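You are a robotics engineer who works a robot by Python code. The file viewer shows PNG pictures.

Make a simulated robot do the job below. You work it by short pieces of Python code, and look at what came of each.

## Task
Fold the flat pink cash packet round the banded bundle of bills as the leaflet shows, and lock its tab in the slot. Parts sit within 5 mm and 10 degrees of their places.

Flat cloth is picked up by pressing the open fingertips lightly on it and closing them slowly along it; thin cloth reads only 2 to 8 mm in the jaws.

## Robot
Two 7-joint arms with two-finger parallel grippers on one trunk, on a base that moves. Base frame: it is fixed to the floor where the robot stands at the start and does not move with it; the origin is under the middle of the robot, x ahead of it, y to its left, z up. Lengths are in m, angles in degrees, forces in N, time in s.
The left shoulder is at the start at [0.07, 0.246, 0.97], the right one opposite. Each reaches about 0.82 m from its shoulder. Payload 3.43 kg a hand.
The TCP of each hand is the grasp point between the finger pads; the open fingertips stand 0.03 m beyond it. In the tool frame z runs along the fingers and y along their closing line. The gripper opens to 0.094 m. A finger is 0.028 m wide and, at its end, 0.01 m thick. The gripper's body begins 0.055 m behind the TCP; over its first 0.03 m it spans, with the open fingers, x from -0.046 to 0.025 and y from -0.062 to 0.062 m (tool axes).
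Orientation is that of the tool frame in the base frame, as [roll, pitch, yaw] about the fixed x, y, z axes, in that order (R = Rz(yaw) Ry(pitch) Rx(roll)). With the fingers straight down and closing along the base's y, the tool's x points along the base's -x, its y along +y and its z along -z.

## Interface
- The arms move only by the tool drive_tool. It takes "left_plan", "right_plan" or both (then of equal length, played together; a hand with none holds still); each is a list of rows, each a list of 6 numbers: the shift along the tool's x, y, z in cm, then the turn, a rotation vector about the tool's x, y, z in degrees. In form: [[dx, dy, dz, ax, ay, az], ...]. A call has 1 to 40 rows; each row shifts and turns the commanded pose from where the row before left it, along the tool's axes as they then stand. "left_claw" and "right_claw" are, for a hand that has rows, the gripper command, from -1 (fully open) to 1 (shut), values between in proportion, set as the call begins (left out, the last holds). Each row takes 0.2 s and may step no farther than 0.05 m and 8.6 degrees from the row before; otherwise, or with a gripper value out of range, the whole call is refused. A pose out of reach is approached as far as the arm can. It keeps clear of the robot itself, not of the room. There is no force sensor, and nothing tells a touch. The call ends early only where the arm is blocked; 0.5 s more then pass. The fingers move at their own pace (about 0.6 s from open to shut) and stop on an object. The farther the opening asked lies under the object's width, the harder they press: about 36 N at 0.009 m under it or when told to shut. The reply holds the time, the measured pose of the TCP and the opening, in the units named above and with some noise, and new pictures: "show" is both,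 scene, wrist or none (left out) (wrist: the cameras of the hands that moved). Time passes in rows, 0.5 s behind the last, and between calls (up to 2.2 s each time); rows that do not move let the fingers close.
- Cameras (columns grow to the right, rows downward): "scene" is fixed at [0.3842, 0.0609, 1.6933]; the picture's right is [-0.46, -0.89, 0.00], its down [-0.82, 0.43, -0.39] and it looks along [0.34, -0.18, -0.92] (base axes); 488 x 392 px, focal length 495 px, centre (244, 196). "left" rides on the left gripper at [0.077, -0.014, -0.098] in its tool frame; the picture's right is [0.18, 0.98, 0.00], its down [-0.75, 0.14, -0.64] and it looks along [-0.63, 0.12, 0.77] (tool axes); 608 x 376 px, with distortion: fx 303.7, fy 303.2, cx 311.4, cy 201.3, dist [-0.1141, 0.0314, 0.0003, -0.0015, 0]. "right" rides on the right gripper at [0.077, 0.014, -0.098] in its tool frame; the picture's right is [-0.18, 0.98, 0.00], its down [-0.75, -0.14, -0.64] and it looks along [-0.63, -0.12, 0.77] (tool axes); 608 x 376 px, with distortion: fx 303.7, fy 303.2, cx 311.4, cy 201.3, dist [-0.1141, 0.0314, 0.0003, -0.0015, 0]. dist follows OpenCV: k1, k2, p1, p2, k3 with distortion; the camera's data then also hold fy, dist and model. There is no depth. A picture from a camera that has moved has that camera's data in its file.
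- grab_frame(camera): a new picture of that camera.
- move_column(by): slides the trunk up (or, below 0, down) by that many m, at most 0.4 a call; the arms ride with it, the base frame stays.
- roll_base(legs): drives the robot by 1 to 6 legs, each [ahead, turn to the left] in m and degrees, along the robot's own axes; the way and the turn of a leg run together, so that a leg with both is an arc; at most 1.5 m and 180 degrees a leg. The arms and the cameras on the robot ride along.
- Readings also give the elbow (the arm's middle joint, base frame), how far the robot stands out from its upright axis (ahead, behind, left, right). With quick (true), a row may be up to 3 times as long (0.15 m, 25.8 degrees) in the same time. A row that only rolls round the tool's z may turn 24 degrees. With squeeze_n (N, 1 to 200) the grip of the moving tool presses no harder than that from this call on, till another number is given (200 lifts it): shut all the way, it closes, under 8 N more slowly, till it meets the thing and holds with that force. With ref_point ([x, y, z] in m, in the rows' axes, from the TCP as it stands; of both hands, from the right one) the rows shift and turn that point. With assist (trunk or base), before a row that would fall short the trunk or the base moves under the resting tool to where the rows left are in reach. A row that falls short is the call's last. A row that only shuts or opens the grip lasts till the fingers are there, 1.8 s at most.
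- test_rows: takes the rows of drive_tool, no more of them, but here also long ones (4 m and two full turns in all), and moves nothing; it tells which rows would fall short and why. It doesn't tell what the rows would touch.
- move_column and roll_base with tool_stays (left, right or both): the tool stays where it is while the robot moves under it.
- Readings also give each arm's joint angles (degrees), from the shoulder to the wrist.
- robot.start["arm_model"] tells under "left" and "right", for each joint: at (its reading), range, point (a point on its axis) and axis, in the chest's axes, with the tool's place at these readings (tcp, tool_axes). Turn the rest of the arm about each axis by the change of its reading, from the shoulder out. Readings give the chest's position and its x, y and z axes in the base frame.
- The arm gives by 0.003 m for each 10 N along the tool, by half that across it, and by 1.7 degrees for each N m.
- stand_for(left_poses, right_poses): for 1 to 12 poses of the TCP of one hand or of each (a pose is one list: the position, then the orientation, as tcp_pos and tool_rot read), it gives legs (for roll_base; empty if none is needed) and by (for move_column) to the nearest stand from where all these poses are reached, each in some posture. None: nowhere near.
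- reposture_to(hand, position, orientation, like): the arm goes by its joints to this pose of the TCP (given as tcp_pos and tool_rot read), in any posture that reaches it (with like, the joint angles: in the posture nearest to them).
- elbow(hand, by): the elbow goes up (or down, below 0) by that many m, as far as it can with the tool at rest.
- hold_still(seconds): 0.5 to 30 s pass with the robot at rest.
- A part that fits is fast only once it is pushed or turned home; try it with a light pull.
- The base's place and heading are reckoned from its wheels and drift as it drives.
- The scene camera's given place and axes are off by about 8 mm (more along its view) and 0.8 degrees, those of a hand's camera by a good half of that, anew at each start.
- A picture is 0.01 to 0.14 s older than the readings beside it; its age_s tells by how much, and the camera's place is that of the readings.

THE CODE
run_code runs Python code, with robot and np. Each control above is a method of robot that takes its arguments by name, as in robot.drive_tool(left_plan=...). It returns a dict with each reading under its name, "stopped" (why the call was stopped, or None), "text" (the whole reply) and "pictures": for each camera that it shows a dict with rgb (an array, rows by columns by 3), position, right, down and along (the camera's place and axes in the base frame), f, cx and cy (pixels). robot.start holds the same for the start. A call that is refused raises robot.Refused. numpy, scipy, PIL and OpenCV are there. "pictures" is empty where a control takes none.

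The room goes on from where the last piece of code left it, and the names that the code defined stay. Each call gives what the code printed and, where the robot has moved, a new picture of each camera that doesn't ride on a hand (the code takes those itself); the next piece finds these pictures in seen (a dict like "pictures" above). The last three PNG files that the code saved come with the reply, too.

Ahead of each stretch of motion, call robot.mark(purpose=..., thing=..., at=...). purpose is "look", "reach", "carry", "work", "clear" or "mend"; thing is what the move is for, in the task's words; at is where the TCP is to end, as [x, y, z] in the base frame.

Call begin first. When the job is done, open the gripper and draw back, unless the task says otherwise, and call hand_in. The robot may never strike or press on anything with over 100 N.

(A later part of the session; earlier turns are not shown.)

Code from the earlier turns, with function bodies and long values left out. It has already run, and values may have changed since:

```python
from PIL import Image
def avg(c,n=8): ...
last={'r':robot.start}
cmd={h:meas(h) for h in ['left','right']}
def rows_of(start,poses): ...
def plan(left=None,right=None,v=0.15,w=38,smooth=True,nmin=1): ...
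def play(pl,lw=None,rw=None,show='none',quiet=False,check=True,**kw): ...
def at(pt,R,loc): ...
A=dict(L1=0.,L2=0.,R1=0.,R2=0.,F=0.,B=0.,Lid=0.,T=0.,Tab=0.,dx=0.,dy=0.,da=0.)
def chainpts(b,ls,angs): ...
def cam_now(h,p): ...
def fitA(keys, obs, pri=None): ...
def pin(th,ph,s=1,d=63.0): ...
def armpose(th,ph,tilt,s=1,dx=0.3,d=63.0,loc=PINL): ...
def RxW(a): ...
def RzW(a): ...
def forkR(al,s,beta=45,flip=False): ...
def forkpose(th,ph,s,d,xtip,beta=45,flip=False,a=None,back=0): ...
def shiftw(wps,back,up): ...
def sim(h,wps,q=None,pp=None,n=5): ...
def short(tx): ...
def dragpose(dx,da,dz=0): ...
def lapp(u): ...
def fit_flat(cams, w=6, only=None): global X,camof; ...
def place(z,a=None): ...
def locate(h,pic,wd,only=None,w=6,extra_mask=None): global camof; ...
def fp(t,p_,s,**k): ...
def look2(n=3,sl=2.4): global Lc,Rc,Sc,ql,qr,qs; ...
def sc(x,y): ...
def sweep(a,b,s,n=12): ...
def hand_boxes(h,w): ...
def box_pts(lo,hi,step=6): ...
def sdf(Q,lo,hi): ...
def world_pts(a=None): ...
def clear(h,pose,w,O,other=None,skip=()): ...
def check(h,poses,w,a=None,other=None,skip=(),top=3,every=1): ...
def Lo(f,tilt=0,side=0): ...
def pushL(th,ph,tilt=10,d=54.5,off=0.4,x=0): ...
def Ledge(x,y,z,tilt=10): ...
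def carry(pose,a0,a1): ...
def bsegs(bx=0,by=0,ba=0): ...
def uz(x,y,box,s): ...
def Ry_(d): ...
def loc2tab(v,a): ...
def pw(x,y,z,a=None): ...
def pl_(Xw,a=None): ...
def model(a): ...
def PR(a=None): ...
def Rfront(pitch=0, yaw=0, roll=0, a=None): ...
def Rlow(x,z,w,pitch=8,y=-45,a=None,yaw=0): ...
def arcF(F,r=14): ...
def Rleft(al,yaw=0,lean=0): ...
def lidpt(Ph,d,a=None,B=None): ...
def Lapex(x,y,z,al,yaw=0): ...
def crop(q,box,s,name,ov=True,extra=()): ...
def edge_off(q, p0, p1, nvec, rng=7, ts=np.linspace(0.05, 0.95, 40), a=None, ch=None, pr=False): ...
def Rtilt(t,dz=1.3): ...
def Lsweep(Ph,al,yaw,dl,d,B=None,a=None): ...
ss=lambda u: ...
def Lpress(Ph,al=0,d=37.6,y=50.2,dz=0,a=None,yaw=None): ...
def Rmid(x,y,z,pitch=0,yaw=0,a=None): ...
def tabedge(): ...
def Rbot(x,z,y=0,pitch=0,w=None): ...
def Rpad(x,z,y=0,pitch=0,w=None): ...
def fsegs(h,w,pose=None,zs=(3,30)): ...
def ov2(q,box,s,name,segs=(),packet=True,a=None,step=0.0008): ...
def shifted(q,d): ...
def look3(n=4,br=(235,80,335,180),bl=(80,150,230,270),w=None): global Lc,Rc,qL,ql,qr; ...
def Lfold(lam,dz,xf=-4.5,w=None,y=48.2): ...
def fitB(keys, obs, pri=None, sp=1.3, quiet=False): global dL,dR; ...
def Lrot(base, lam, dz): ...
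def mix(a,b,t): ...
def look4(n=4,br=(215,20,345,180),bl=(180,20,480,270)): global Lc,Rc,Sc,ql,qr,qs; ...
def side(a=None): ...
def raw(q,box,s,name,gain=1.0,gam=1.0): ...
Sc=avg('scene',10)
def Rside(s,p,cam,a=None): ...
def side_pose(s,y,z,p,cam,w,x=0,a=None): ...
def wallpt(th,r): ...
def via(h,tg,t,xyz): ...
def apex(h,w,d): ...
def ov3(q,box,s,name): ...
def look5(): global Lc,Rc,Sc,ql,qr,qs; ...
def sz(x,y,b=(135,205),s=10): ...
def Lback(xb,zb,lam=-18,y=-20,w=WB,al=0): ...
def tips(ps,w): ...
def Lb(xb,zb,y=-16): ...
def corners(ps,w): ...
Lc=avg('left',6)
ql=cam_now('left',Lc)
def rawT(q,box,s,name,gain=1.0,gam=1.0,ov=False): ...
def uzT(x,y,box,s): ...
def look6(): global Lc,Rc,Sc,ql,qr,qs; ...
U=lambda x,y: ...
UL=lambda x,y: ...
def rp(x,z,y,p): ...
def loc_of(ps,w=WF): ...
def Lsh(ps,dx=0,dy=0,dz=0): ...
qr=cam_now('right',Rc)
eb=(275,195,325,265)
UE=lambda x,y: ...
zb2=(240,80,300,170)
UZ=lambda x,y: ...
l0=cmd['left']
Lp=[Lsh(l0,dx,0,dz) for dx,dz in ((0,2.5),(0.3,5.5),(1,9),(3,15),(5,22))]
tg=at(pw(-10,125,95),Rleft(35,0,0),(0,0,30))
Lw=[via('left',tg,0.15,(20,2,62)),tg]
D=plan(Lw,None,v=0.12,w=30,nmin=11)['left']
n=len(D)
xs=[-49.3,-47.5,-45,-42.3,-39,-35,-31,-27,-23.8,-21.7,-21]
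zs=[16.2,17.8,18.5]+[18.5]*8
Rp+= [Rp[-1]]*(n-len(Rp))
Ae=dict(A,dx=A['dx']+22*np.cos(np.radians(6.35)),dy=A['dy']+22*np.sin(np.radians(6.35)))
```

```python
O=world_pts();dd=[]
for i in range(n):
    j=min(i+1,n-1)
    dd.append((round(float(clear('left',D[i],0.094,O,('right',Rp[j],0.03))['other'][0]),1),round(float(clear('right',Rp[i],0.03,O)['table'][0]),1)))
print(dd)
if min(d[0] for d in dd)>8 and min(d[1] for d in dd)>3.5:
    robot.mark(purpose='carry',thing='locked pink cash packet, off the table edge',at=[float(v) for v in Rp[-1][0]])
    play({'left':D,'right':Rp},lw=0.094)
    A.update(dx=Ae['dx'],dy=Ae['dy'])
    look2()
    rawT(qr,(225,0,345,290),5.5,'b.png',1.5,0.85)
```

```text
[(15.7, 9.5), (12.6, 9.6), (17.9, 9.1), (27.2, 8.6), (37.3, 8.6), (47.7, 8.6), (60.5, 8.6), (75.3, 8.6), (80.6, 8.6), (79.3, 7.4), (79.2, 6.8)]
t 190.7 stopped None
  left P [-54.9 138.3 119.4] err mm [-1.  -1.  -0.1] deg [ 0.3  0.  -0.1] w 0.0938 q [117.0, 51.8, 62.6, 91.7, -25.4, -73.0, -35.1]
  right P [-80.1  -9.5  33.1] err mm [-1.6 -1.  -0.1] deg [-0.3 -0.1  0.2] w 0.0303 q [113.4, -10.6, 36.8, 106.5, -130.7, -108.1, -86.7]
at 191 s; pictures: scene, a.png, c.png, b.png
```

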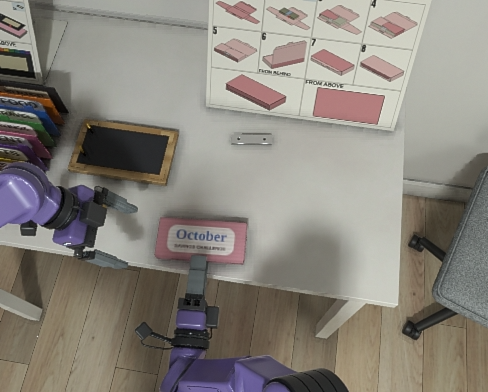

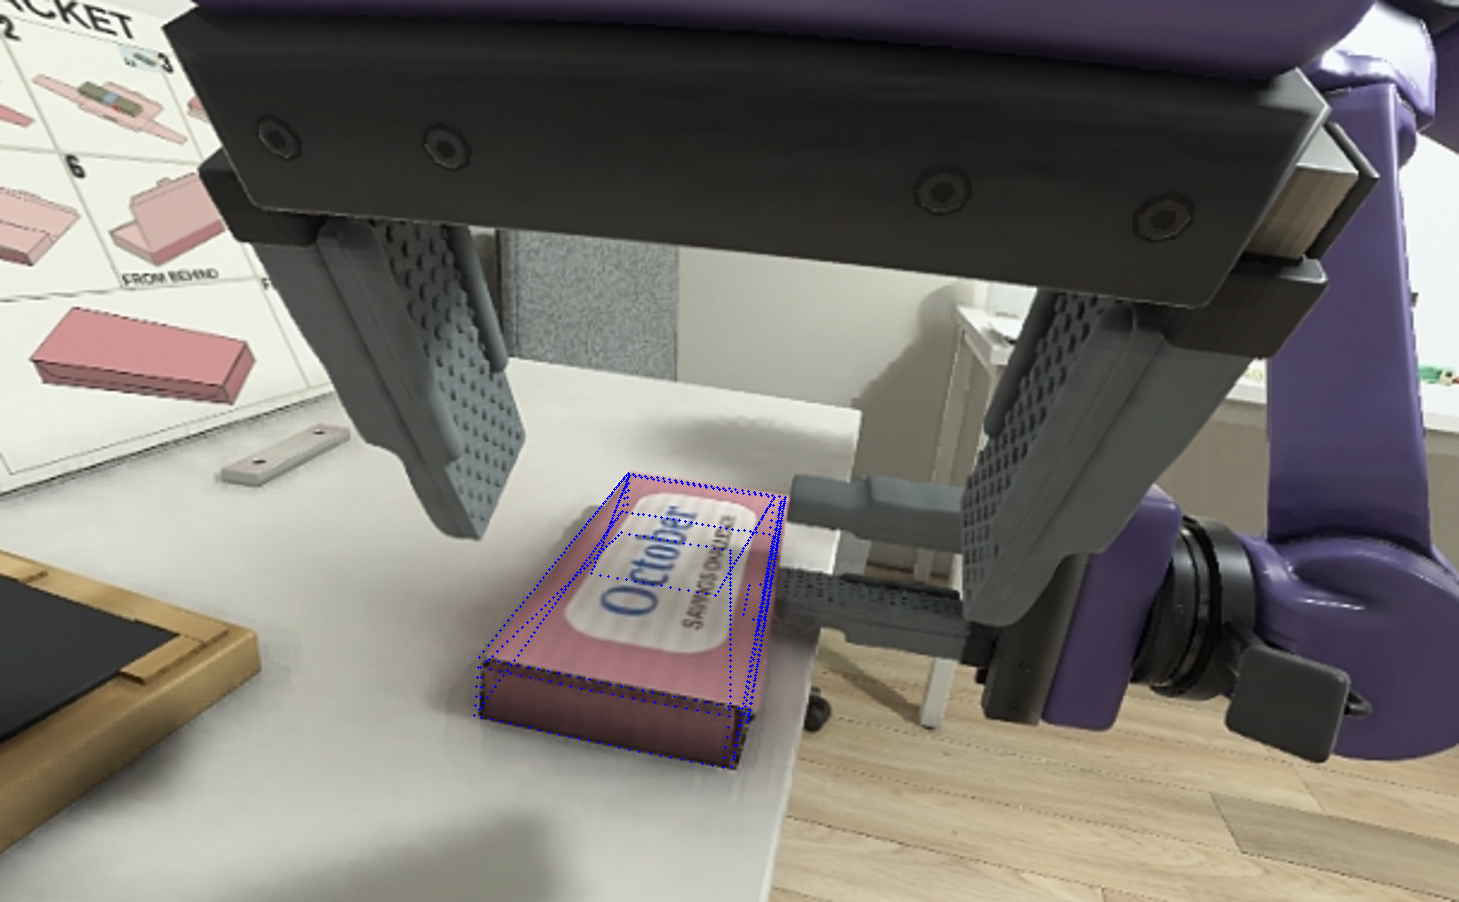

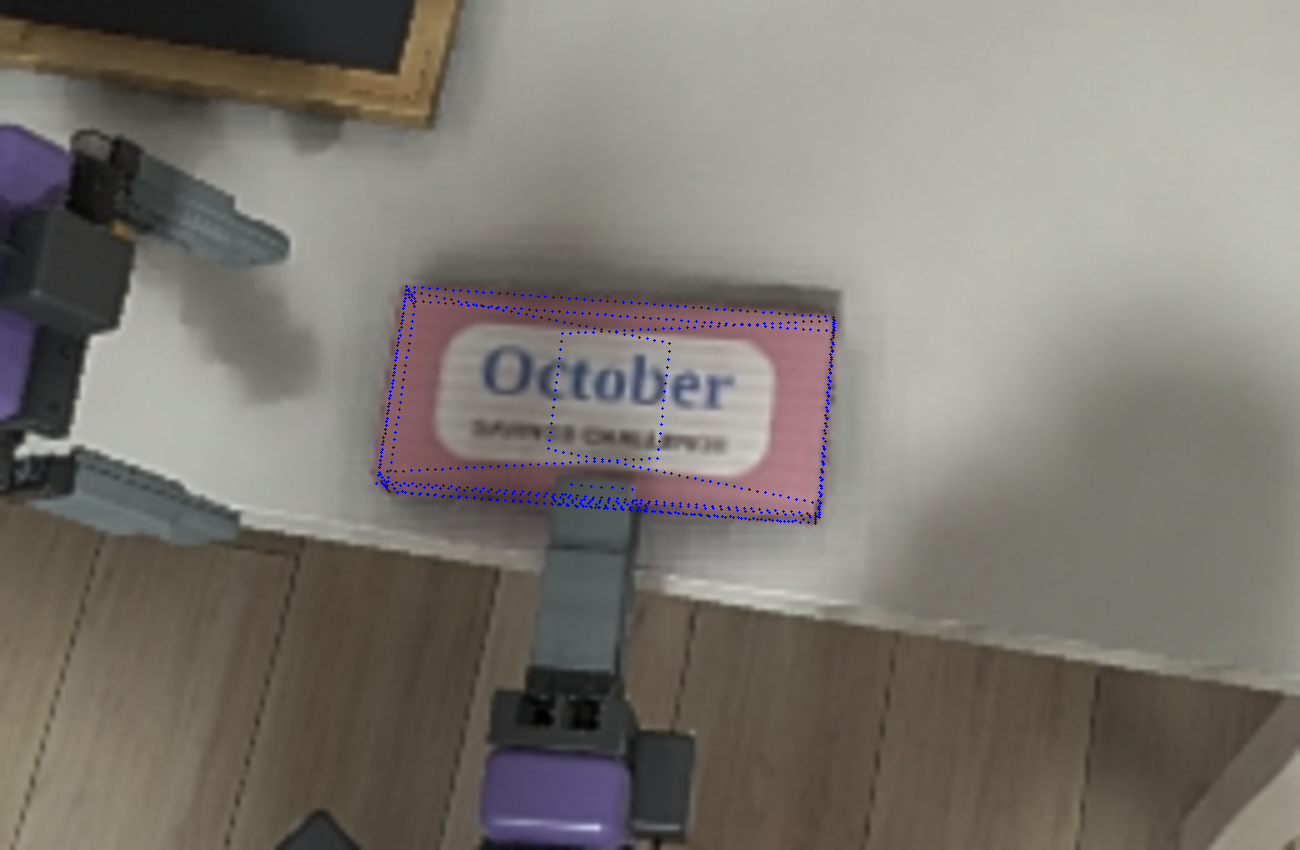

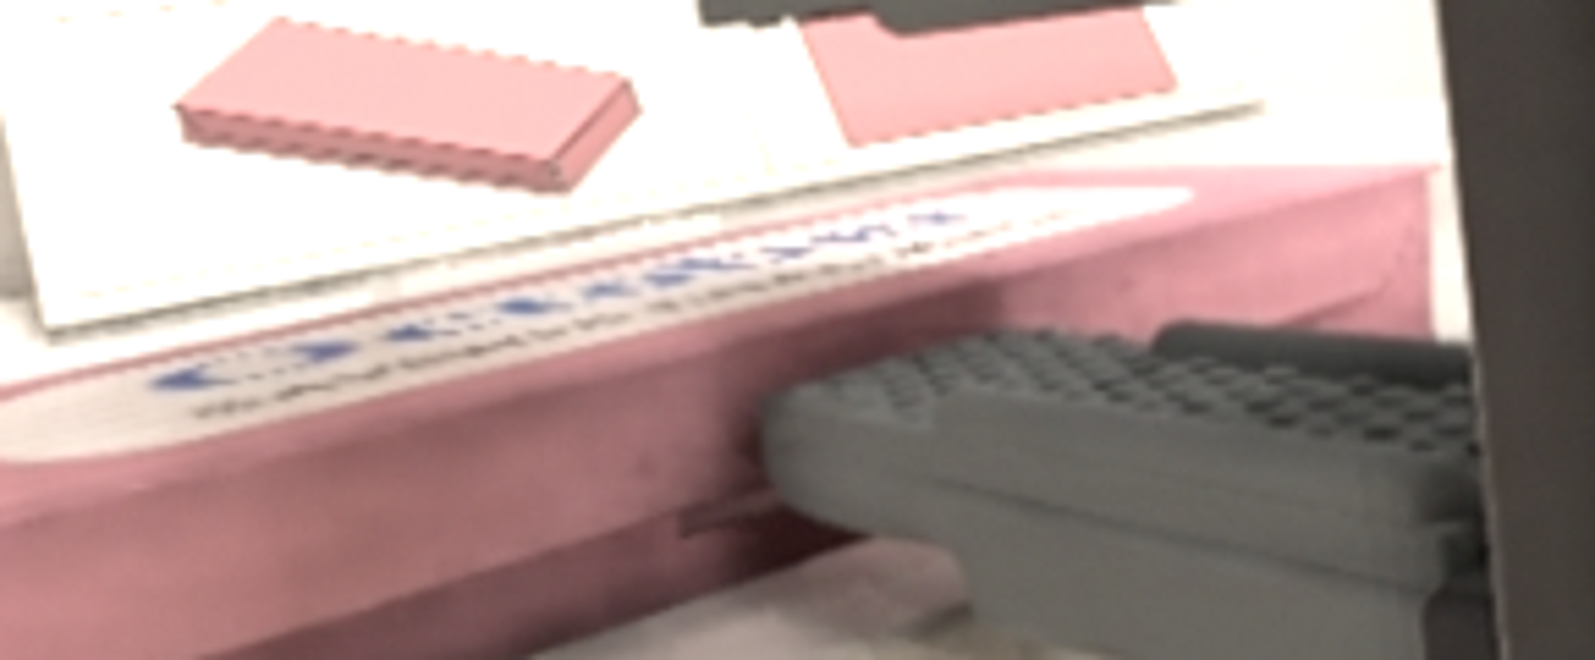

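```python
Ra=[rp(x,z,y,0) for x,z,y in [(-47,18.8,-2),(-56,20,-3),(-68,24,-7),(-80,32,-15)]]
tg=Rmid(-115,-140,105,22,32)
old=cmd['right'];cmd['right']=Ra[-1]
Rb=plan(None,[tg],v=0.14,w=35)['right'];cmd['right']=old
check('right',Ra,0.030,top=2);check('right',Rb,0.094,top=2,every=2)
tx=robot.test_rows(right_plan=rows_of(cmd['right'],Ra+Rb))['text'];print(tx,sim('right',[Ra[-1],tg])[0].round())
O=world_pts()
if 'would fall short' not in tx and min(clear('right',p_,0.094,O)['table'][0] for p_ in [Ra[-1]]+Rb)>8:
    robot.mark(purpose='clear',thing='locked pink cash packet',at=[float(v) for v in tg[0]])
    play({'right':Ra},quiet=True);play({'right':Rb},rw=0.094)
    look2(6)
    Image.fromarray(np.ascontiguousarray(np.rot90(np.array(Image.fromarray(qr['rgb']).resize((1216,752),Image.BICUBIC))[::-1,::-1],-1))).save('b.png')
```

```text
0 [-47.  -2.  34.] [('tuck', 'tip-', 4.1), ('tab', 'tip-', 4.5)]
1 [-56.  -3.  35.] [('table', 'tip-', 10.0), ('tuck', 'tip-', 13.1)]
2 [-68.  -7.  39.] [('table', 'tip-', 14.4), ('lid', 'tip-', 25.0)]
3 [-80. -15.  47.] [('table', 'tip-', 26.5), ('lid', 'tip-', 37.0)]
0 [-82. -22.  50.] [('table', 'tip-', 16.6), ('tuck', 'tip-', 40.1)]
2 [-90. -57.  67.] [('table', 'tip-', 27.8), ('lid', 'tip-', 50.6)]
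4 [-102.  -97.   85.] [('table', 'tip-', 47.7), ('lid', 'tip-', 73.1)]
6 [-113. -133.  102.] [('table', 'tip-', 67.4), ('lid', 'tip-', 106.9)]
right hand would fall short: row 9, 10, 11, 12 (row 9: the arm would meet the robot's body; short by 0.013 m and 3.0 degrees; another posture of the arm reaches the last pose; with assist the robot looks for a place from which the rows are in reach) [[ 116.   -7.   39.  116. -127. -115.  -83.]
 [ 154.  -23.    8.  142. -164.  -89.  -50.]]
at 191 s; pictures: scene
```

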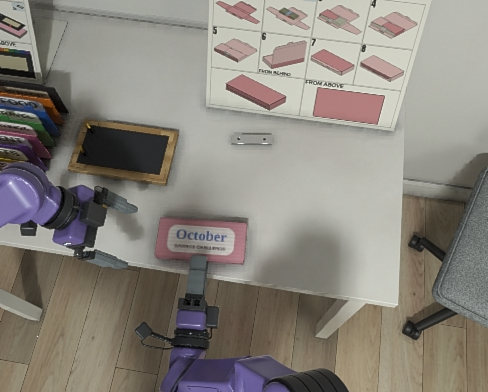

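```python
best=None
for c_ in [(-80,-130,105,25,35),(-80,-110,105,25,25),(-85,-90,110,25,15),(-90,-60,110,20,5),(-90,-40,105,15,0)]:
    tg=Rmid(*c_);old=cmd['right'];cmd['right']=Ra[-1]
    Rb=plan(None,[tg],v=0.14,w=35)['right'];cmd['right']=old
    tx=robot.test_rows(right_plan=rows_of(cmd['right'],Ra+Rb))['text']
    mt=min(min(v[0] for v in clear('right',p_,0.094,O).values()) for p_ in [Ra[-1]]+Rb)
    print(c_,tx[:110],sim('right',[Ra[-1],tg])[0][-1].round(),round(float(mt),1))
```

```text
(-80, -130, 105, 25, 35) right hand would fall short: row 9, 10, 11, 12, 13 (row 9: joint 5 at its end (1 is at the shoulder); short by [ 135.   55.   37.  126. -162.  -15. -172.] 14.6
(-80, -110, 105, 25, 25) every row is in reach [ 140.   41.   33.  130. -164.  -34. -144.] 14.8
(-85, -90, 110, 25, 15) every row is in reach [ 152.   14.   27.  132. -157.  -46. -110.] 14.8
(-90, -60, 110, 20, 5) every row is in reach [ 143.   11.   40.  131. -133.  -70. -111.] 14.8
(-90, -40, 105, 15, 0) every row is in reach [ 135.    7.   46.  128. -125.  -87. -105.] 14.8
at 191 s; pictures: scene
```

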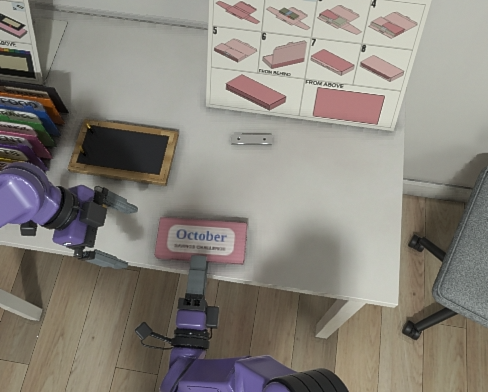

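```python
tg=Rmid(-92,-62,120,20,5);old=cmd['right'];cmd['right']=Ra[-1]
Rb=plan(None,[tg],v=0.12,w=30)['right'];cmd['right']=old
tx=robot.test_rows(right_plan=rows_of(cmd['right'],Ra+Rb))['text'];print(tx)
if 'would fall short' not in tx:
    robot.mark(purpose='clear',thing='locked pink cash packet',at=[float(v) for v in tg[0]])
    play({'right':Ra},quiet=True);play({'right':Rb},rw=0.094)
    look2(8)
    Image.fromarray(np.ascontiguousarray(np.rot90(np.array(Image.fromarray(qr['rgb']).resize((1216,752),Image.BICUBIC))[::-1,::-1],-1))).save('b.png')
    raw(ql,(260,30,430,200),7,'a.png',1.6,0.8)
    Image.fromarray(Sc['rgb']).crop((135,195,270,285)).resize((1350,900),Image.BICUBIC).save('c.png')
```

```text
every row is in reach
t 193.7 stopped None
  right P [-121.1  -78.4  127.2] err mm [-2.3 -2.5 -2.4] deg [-0.1 -0.1 -0.1] w 0.0939 q [144.4, 12.0, 40.3, 132.8, -132.3, -70.1, -111.4]
at 194 s; pictures: scene, b.png, a.png, c.png
```

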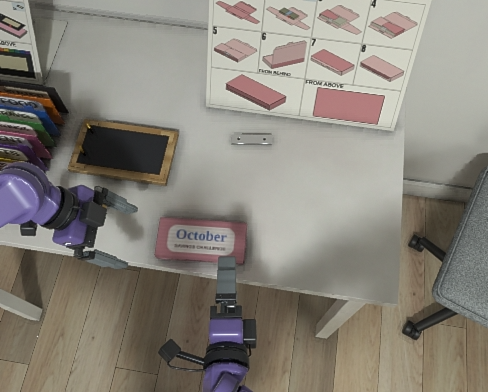

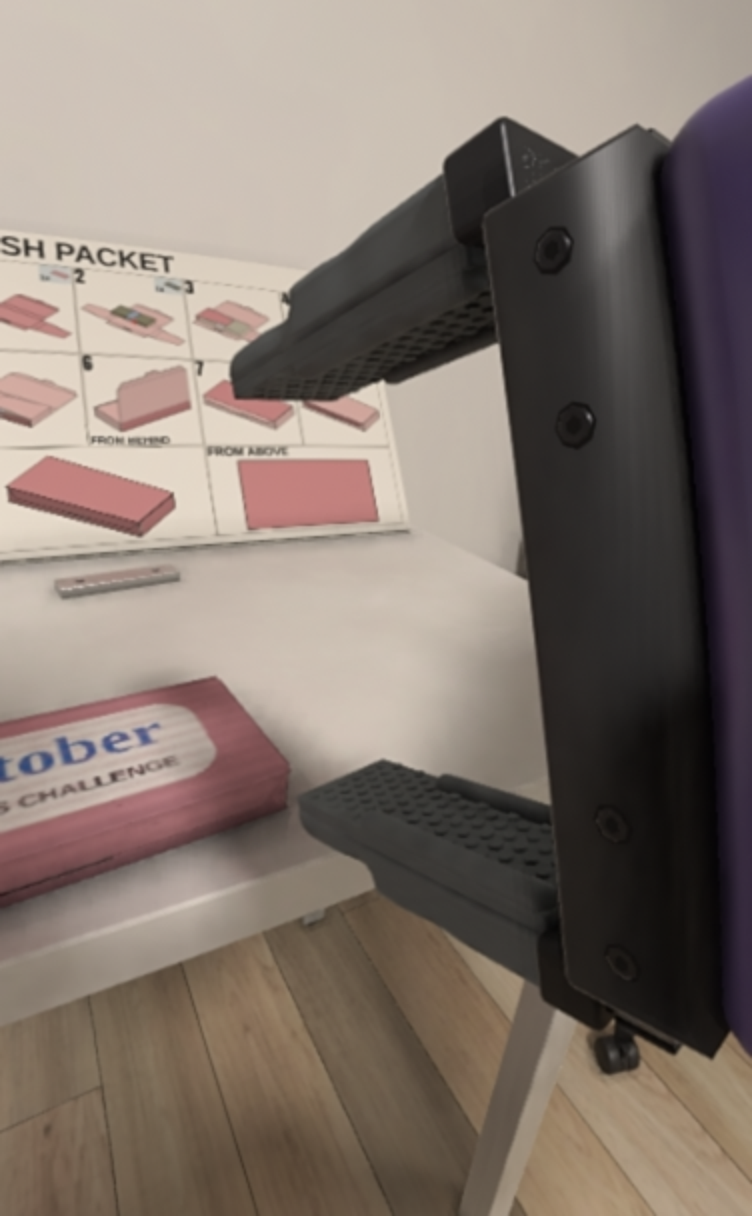

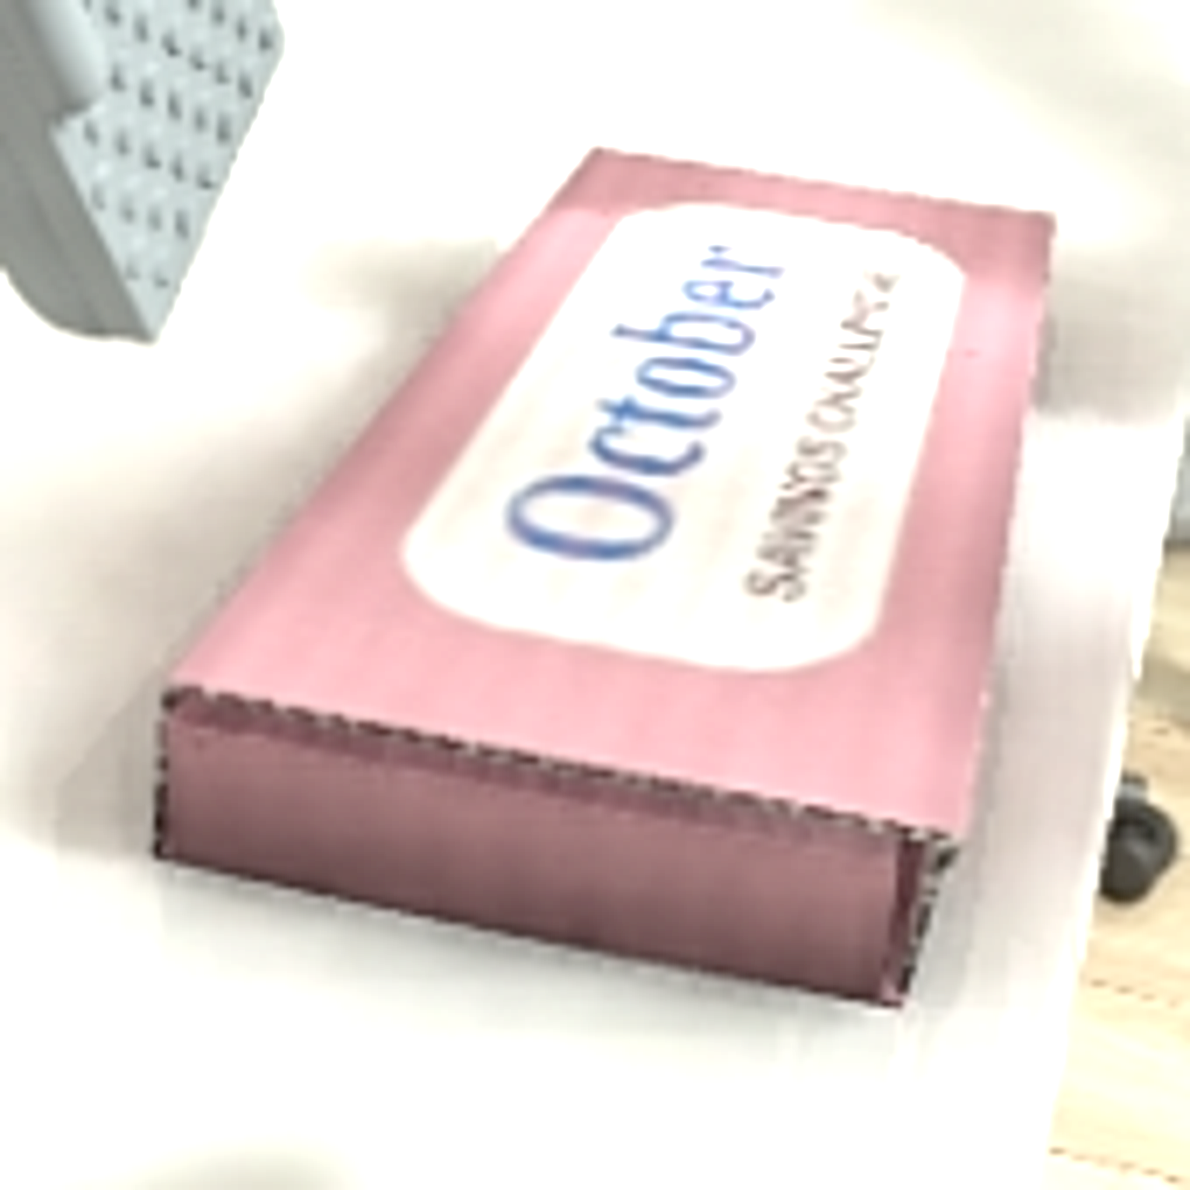

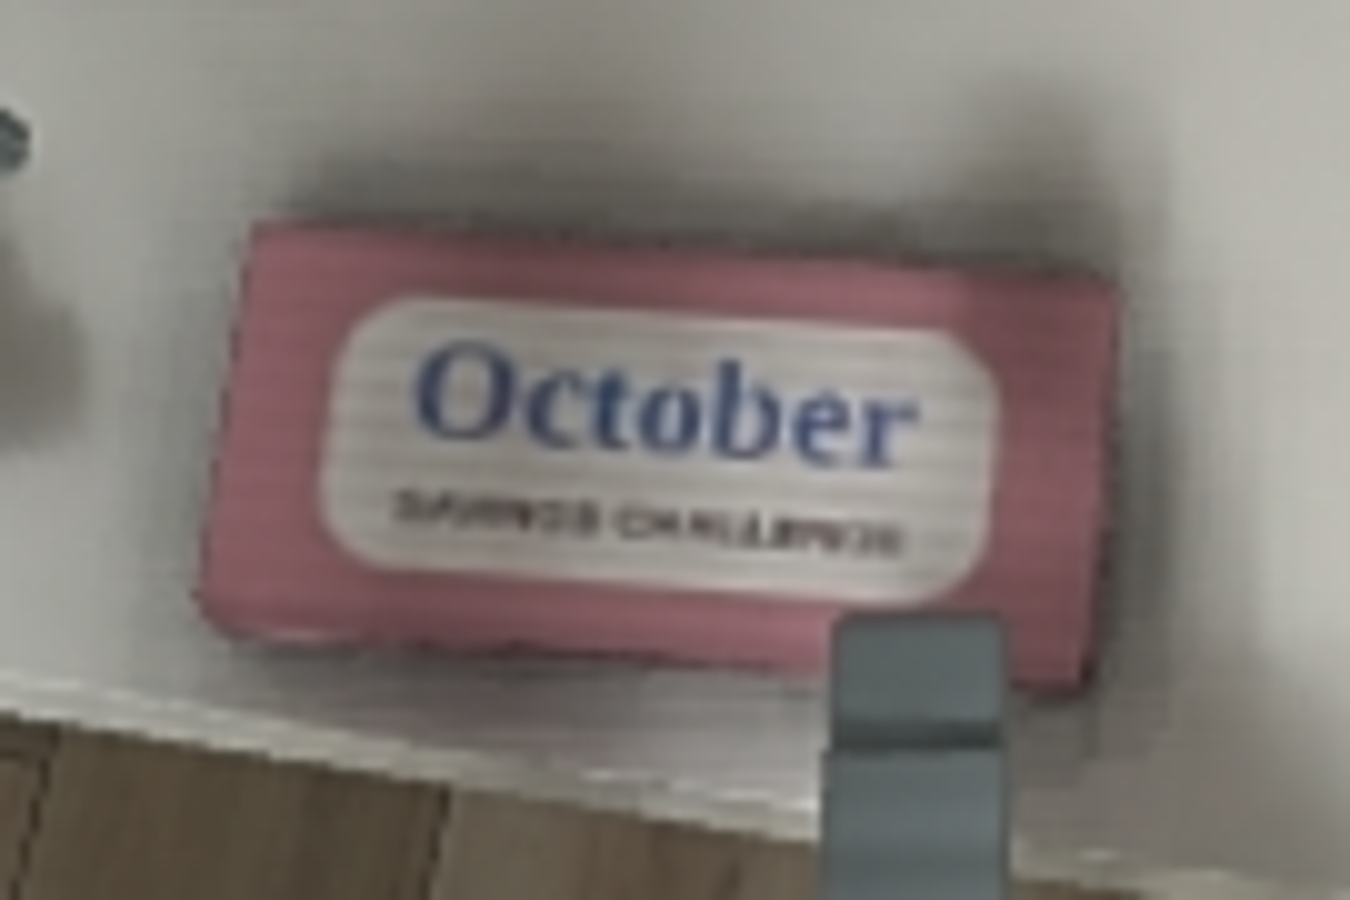

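```python
L_before=Lc['rgb'].astype(float)
r=robot.hold_still(seconds=5);last['r']=r
Lc=avg('left',8);ql=cam_now('left',Lc);Rc=avg('right',8);qr=cam_now('right',Rc);Sc=avg('scene',16);qs=cam_now('scene',Sc)
b_=(260,30,430,200);UL=lambda x,y:uz(x,y,b_,7)
obs=[('l','B1r',UL(596,149)),('l','B2r',UL(1054,214)),('l','B1l',UL(168,688)),('l','B2l',UL(962,836)),('l','B0l',UL(158,857)),('l','F0l',UL(903,1004)),('l','L1f',UL(897,850)),('l',('L1f','L1b'),UL(450,768)),('l',('L1f','L1b'),UL(220,724))]
fitB(['dx','dy','da','B','Lid','L1'],obs,pri=dict(B=3,Lid=3))
print('change in packet area of left picture',np.abs(Lc['rgb'][50:185,275:415].astype(float)-L_before[50:185,275:415]).mean())
raw(ql,b_,6,'a.png',1.4,0.85)
Image.fromarray(Sc['rgb']).crop((200,0,440,135)).resize((1440,810),Image.LANCZOS).save('b.png')
s0=robot.start['pictures']['scene']['rgb'] if robot.start.get('pictures') and 'scene' in robot.start['pictures'] else Sc['rgb']
Image.fromarray(np.hstack([s0,Sc['rgb']])).resize((1562,627),Image.BICUBIC).save('c.png')
```

```text
{'dx': (-7.2, 1.4), 'dy': (0.8, 1.5), 'da': (6.4, 0.2), 'B': (95.0, 0.9), 'Lid': (84.5, 1.0), 'L1': (91.8, 1.8)} dL [0.  0.  0.3] dR [0. 0. 0.] [ 0.2 -0.2  0.1 -0.3 -0.2  0.2  0.2  0.2  0.5  0.1 -0.1  0.  -0.4 -0.5  0.   0.5]
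left tip true [-31.6 124.9  95. ] cmd [-30.5 125.6  95.1]
right tip true [-93.3 -63.7 117.4] cmd [-90.8 -61.3 120. ]
change in packet area of left picture 6.807760141093475
at 199 s; pictures: scene, a.png, b.png, c.png
```

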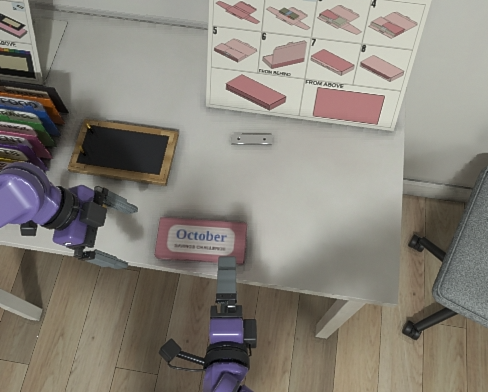

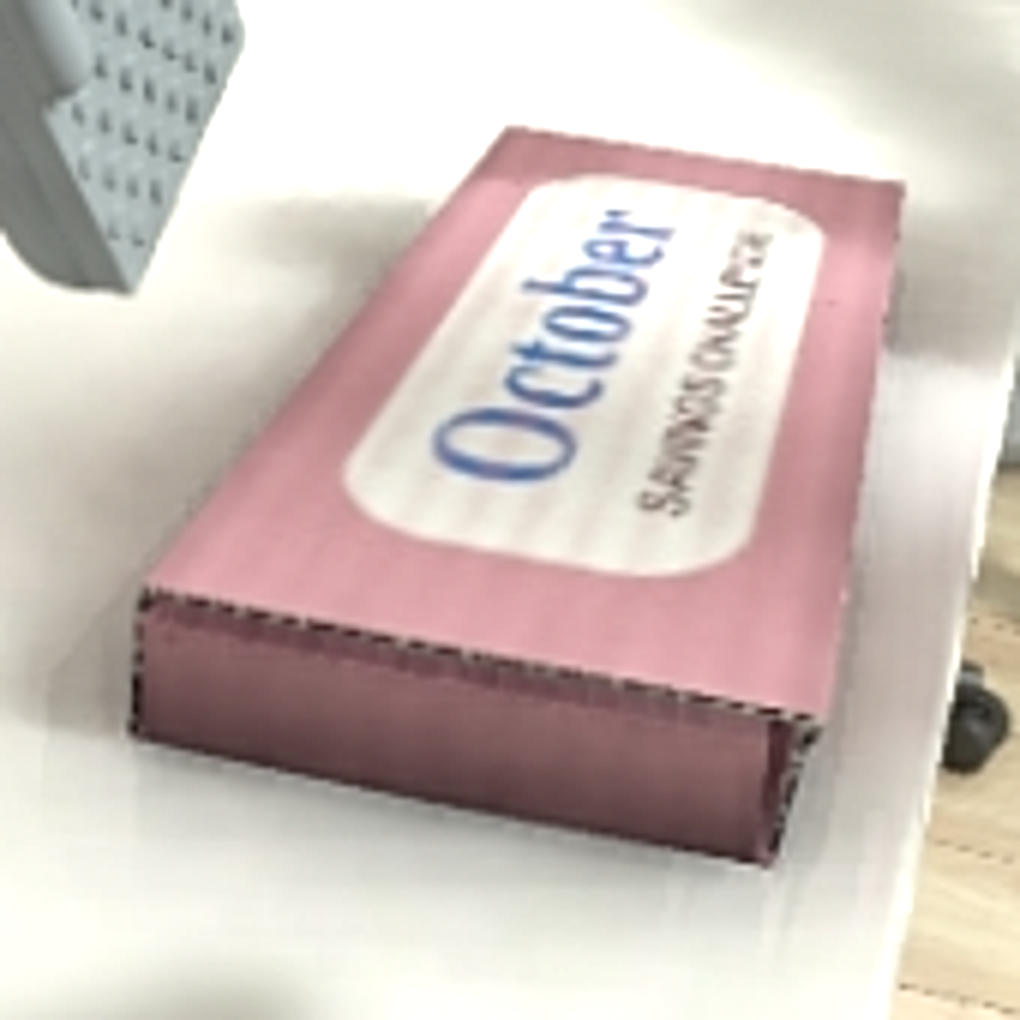

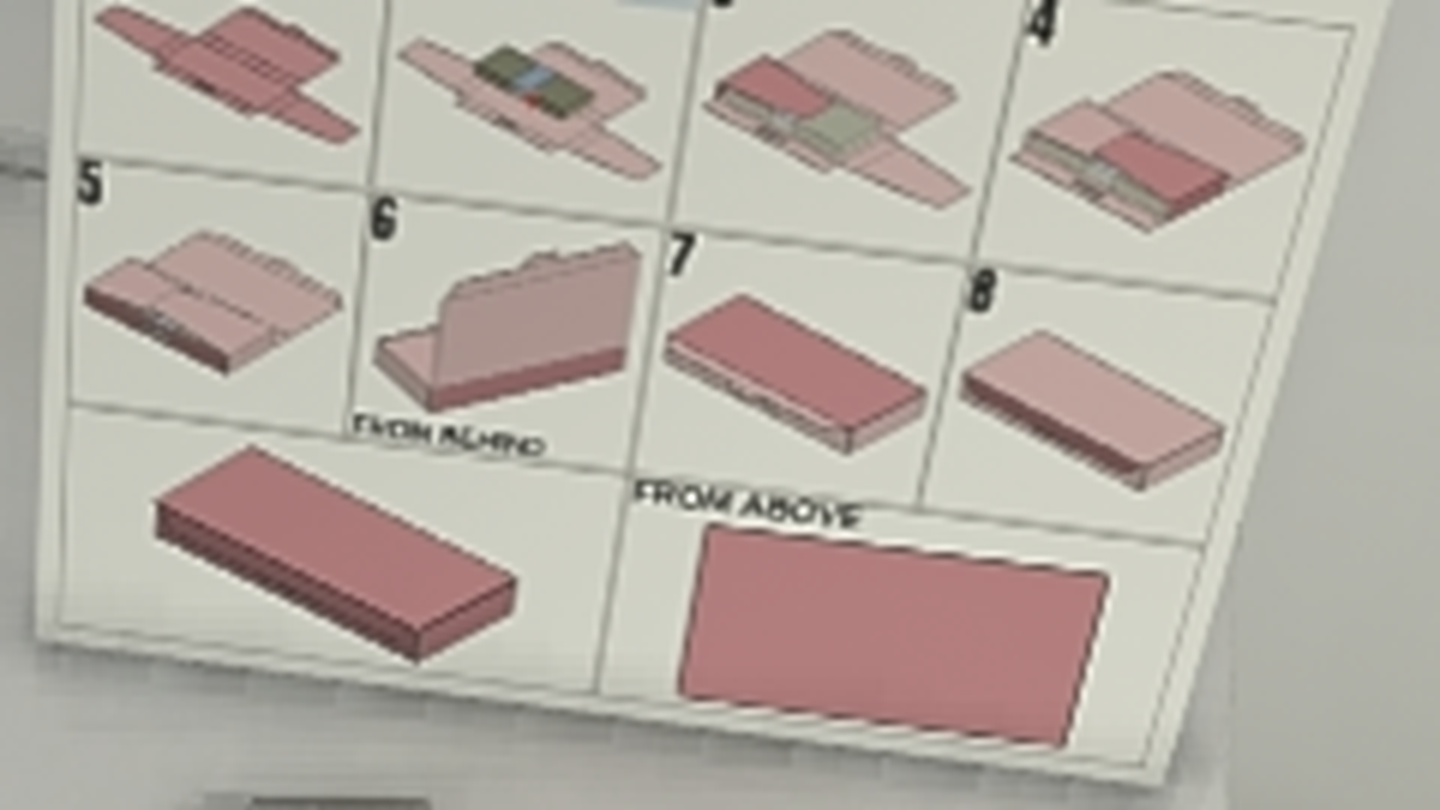

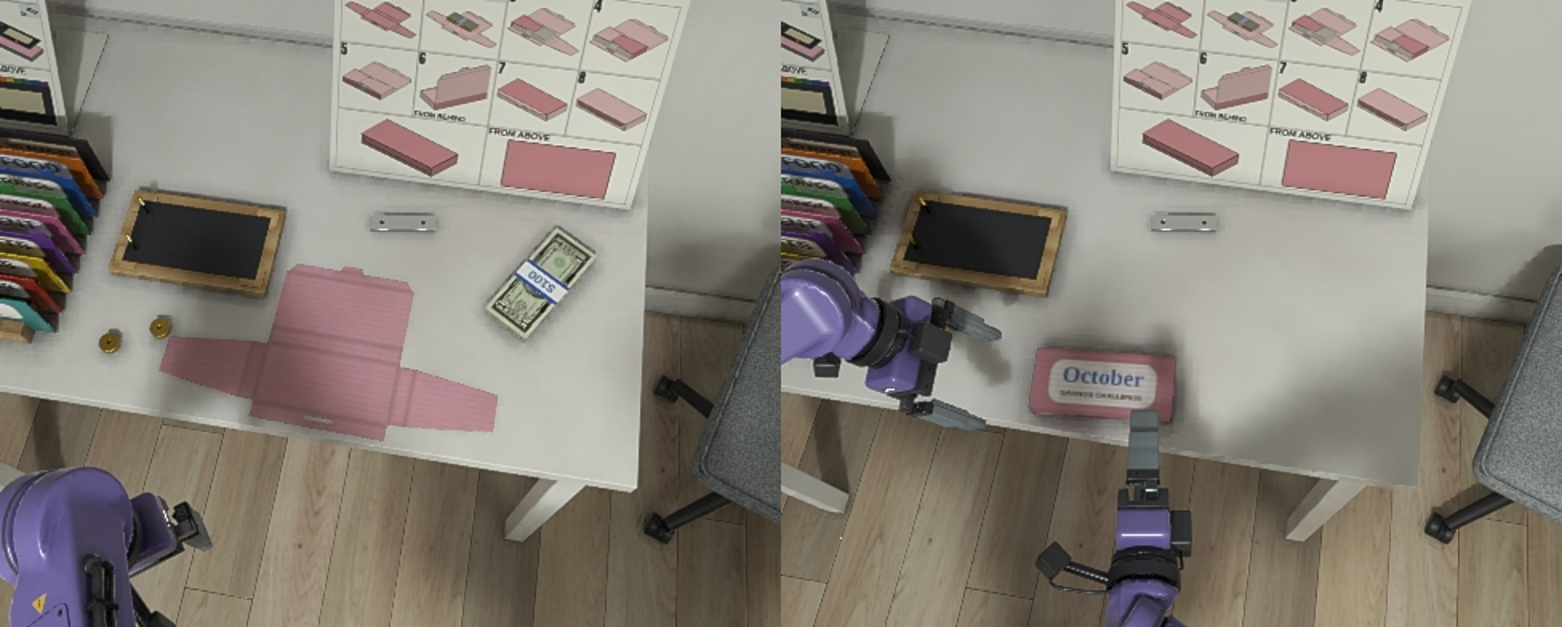

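Request:
hand_in()

```text
Handed in.
```

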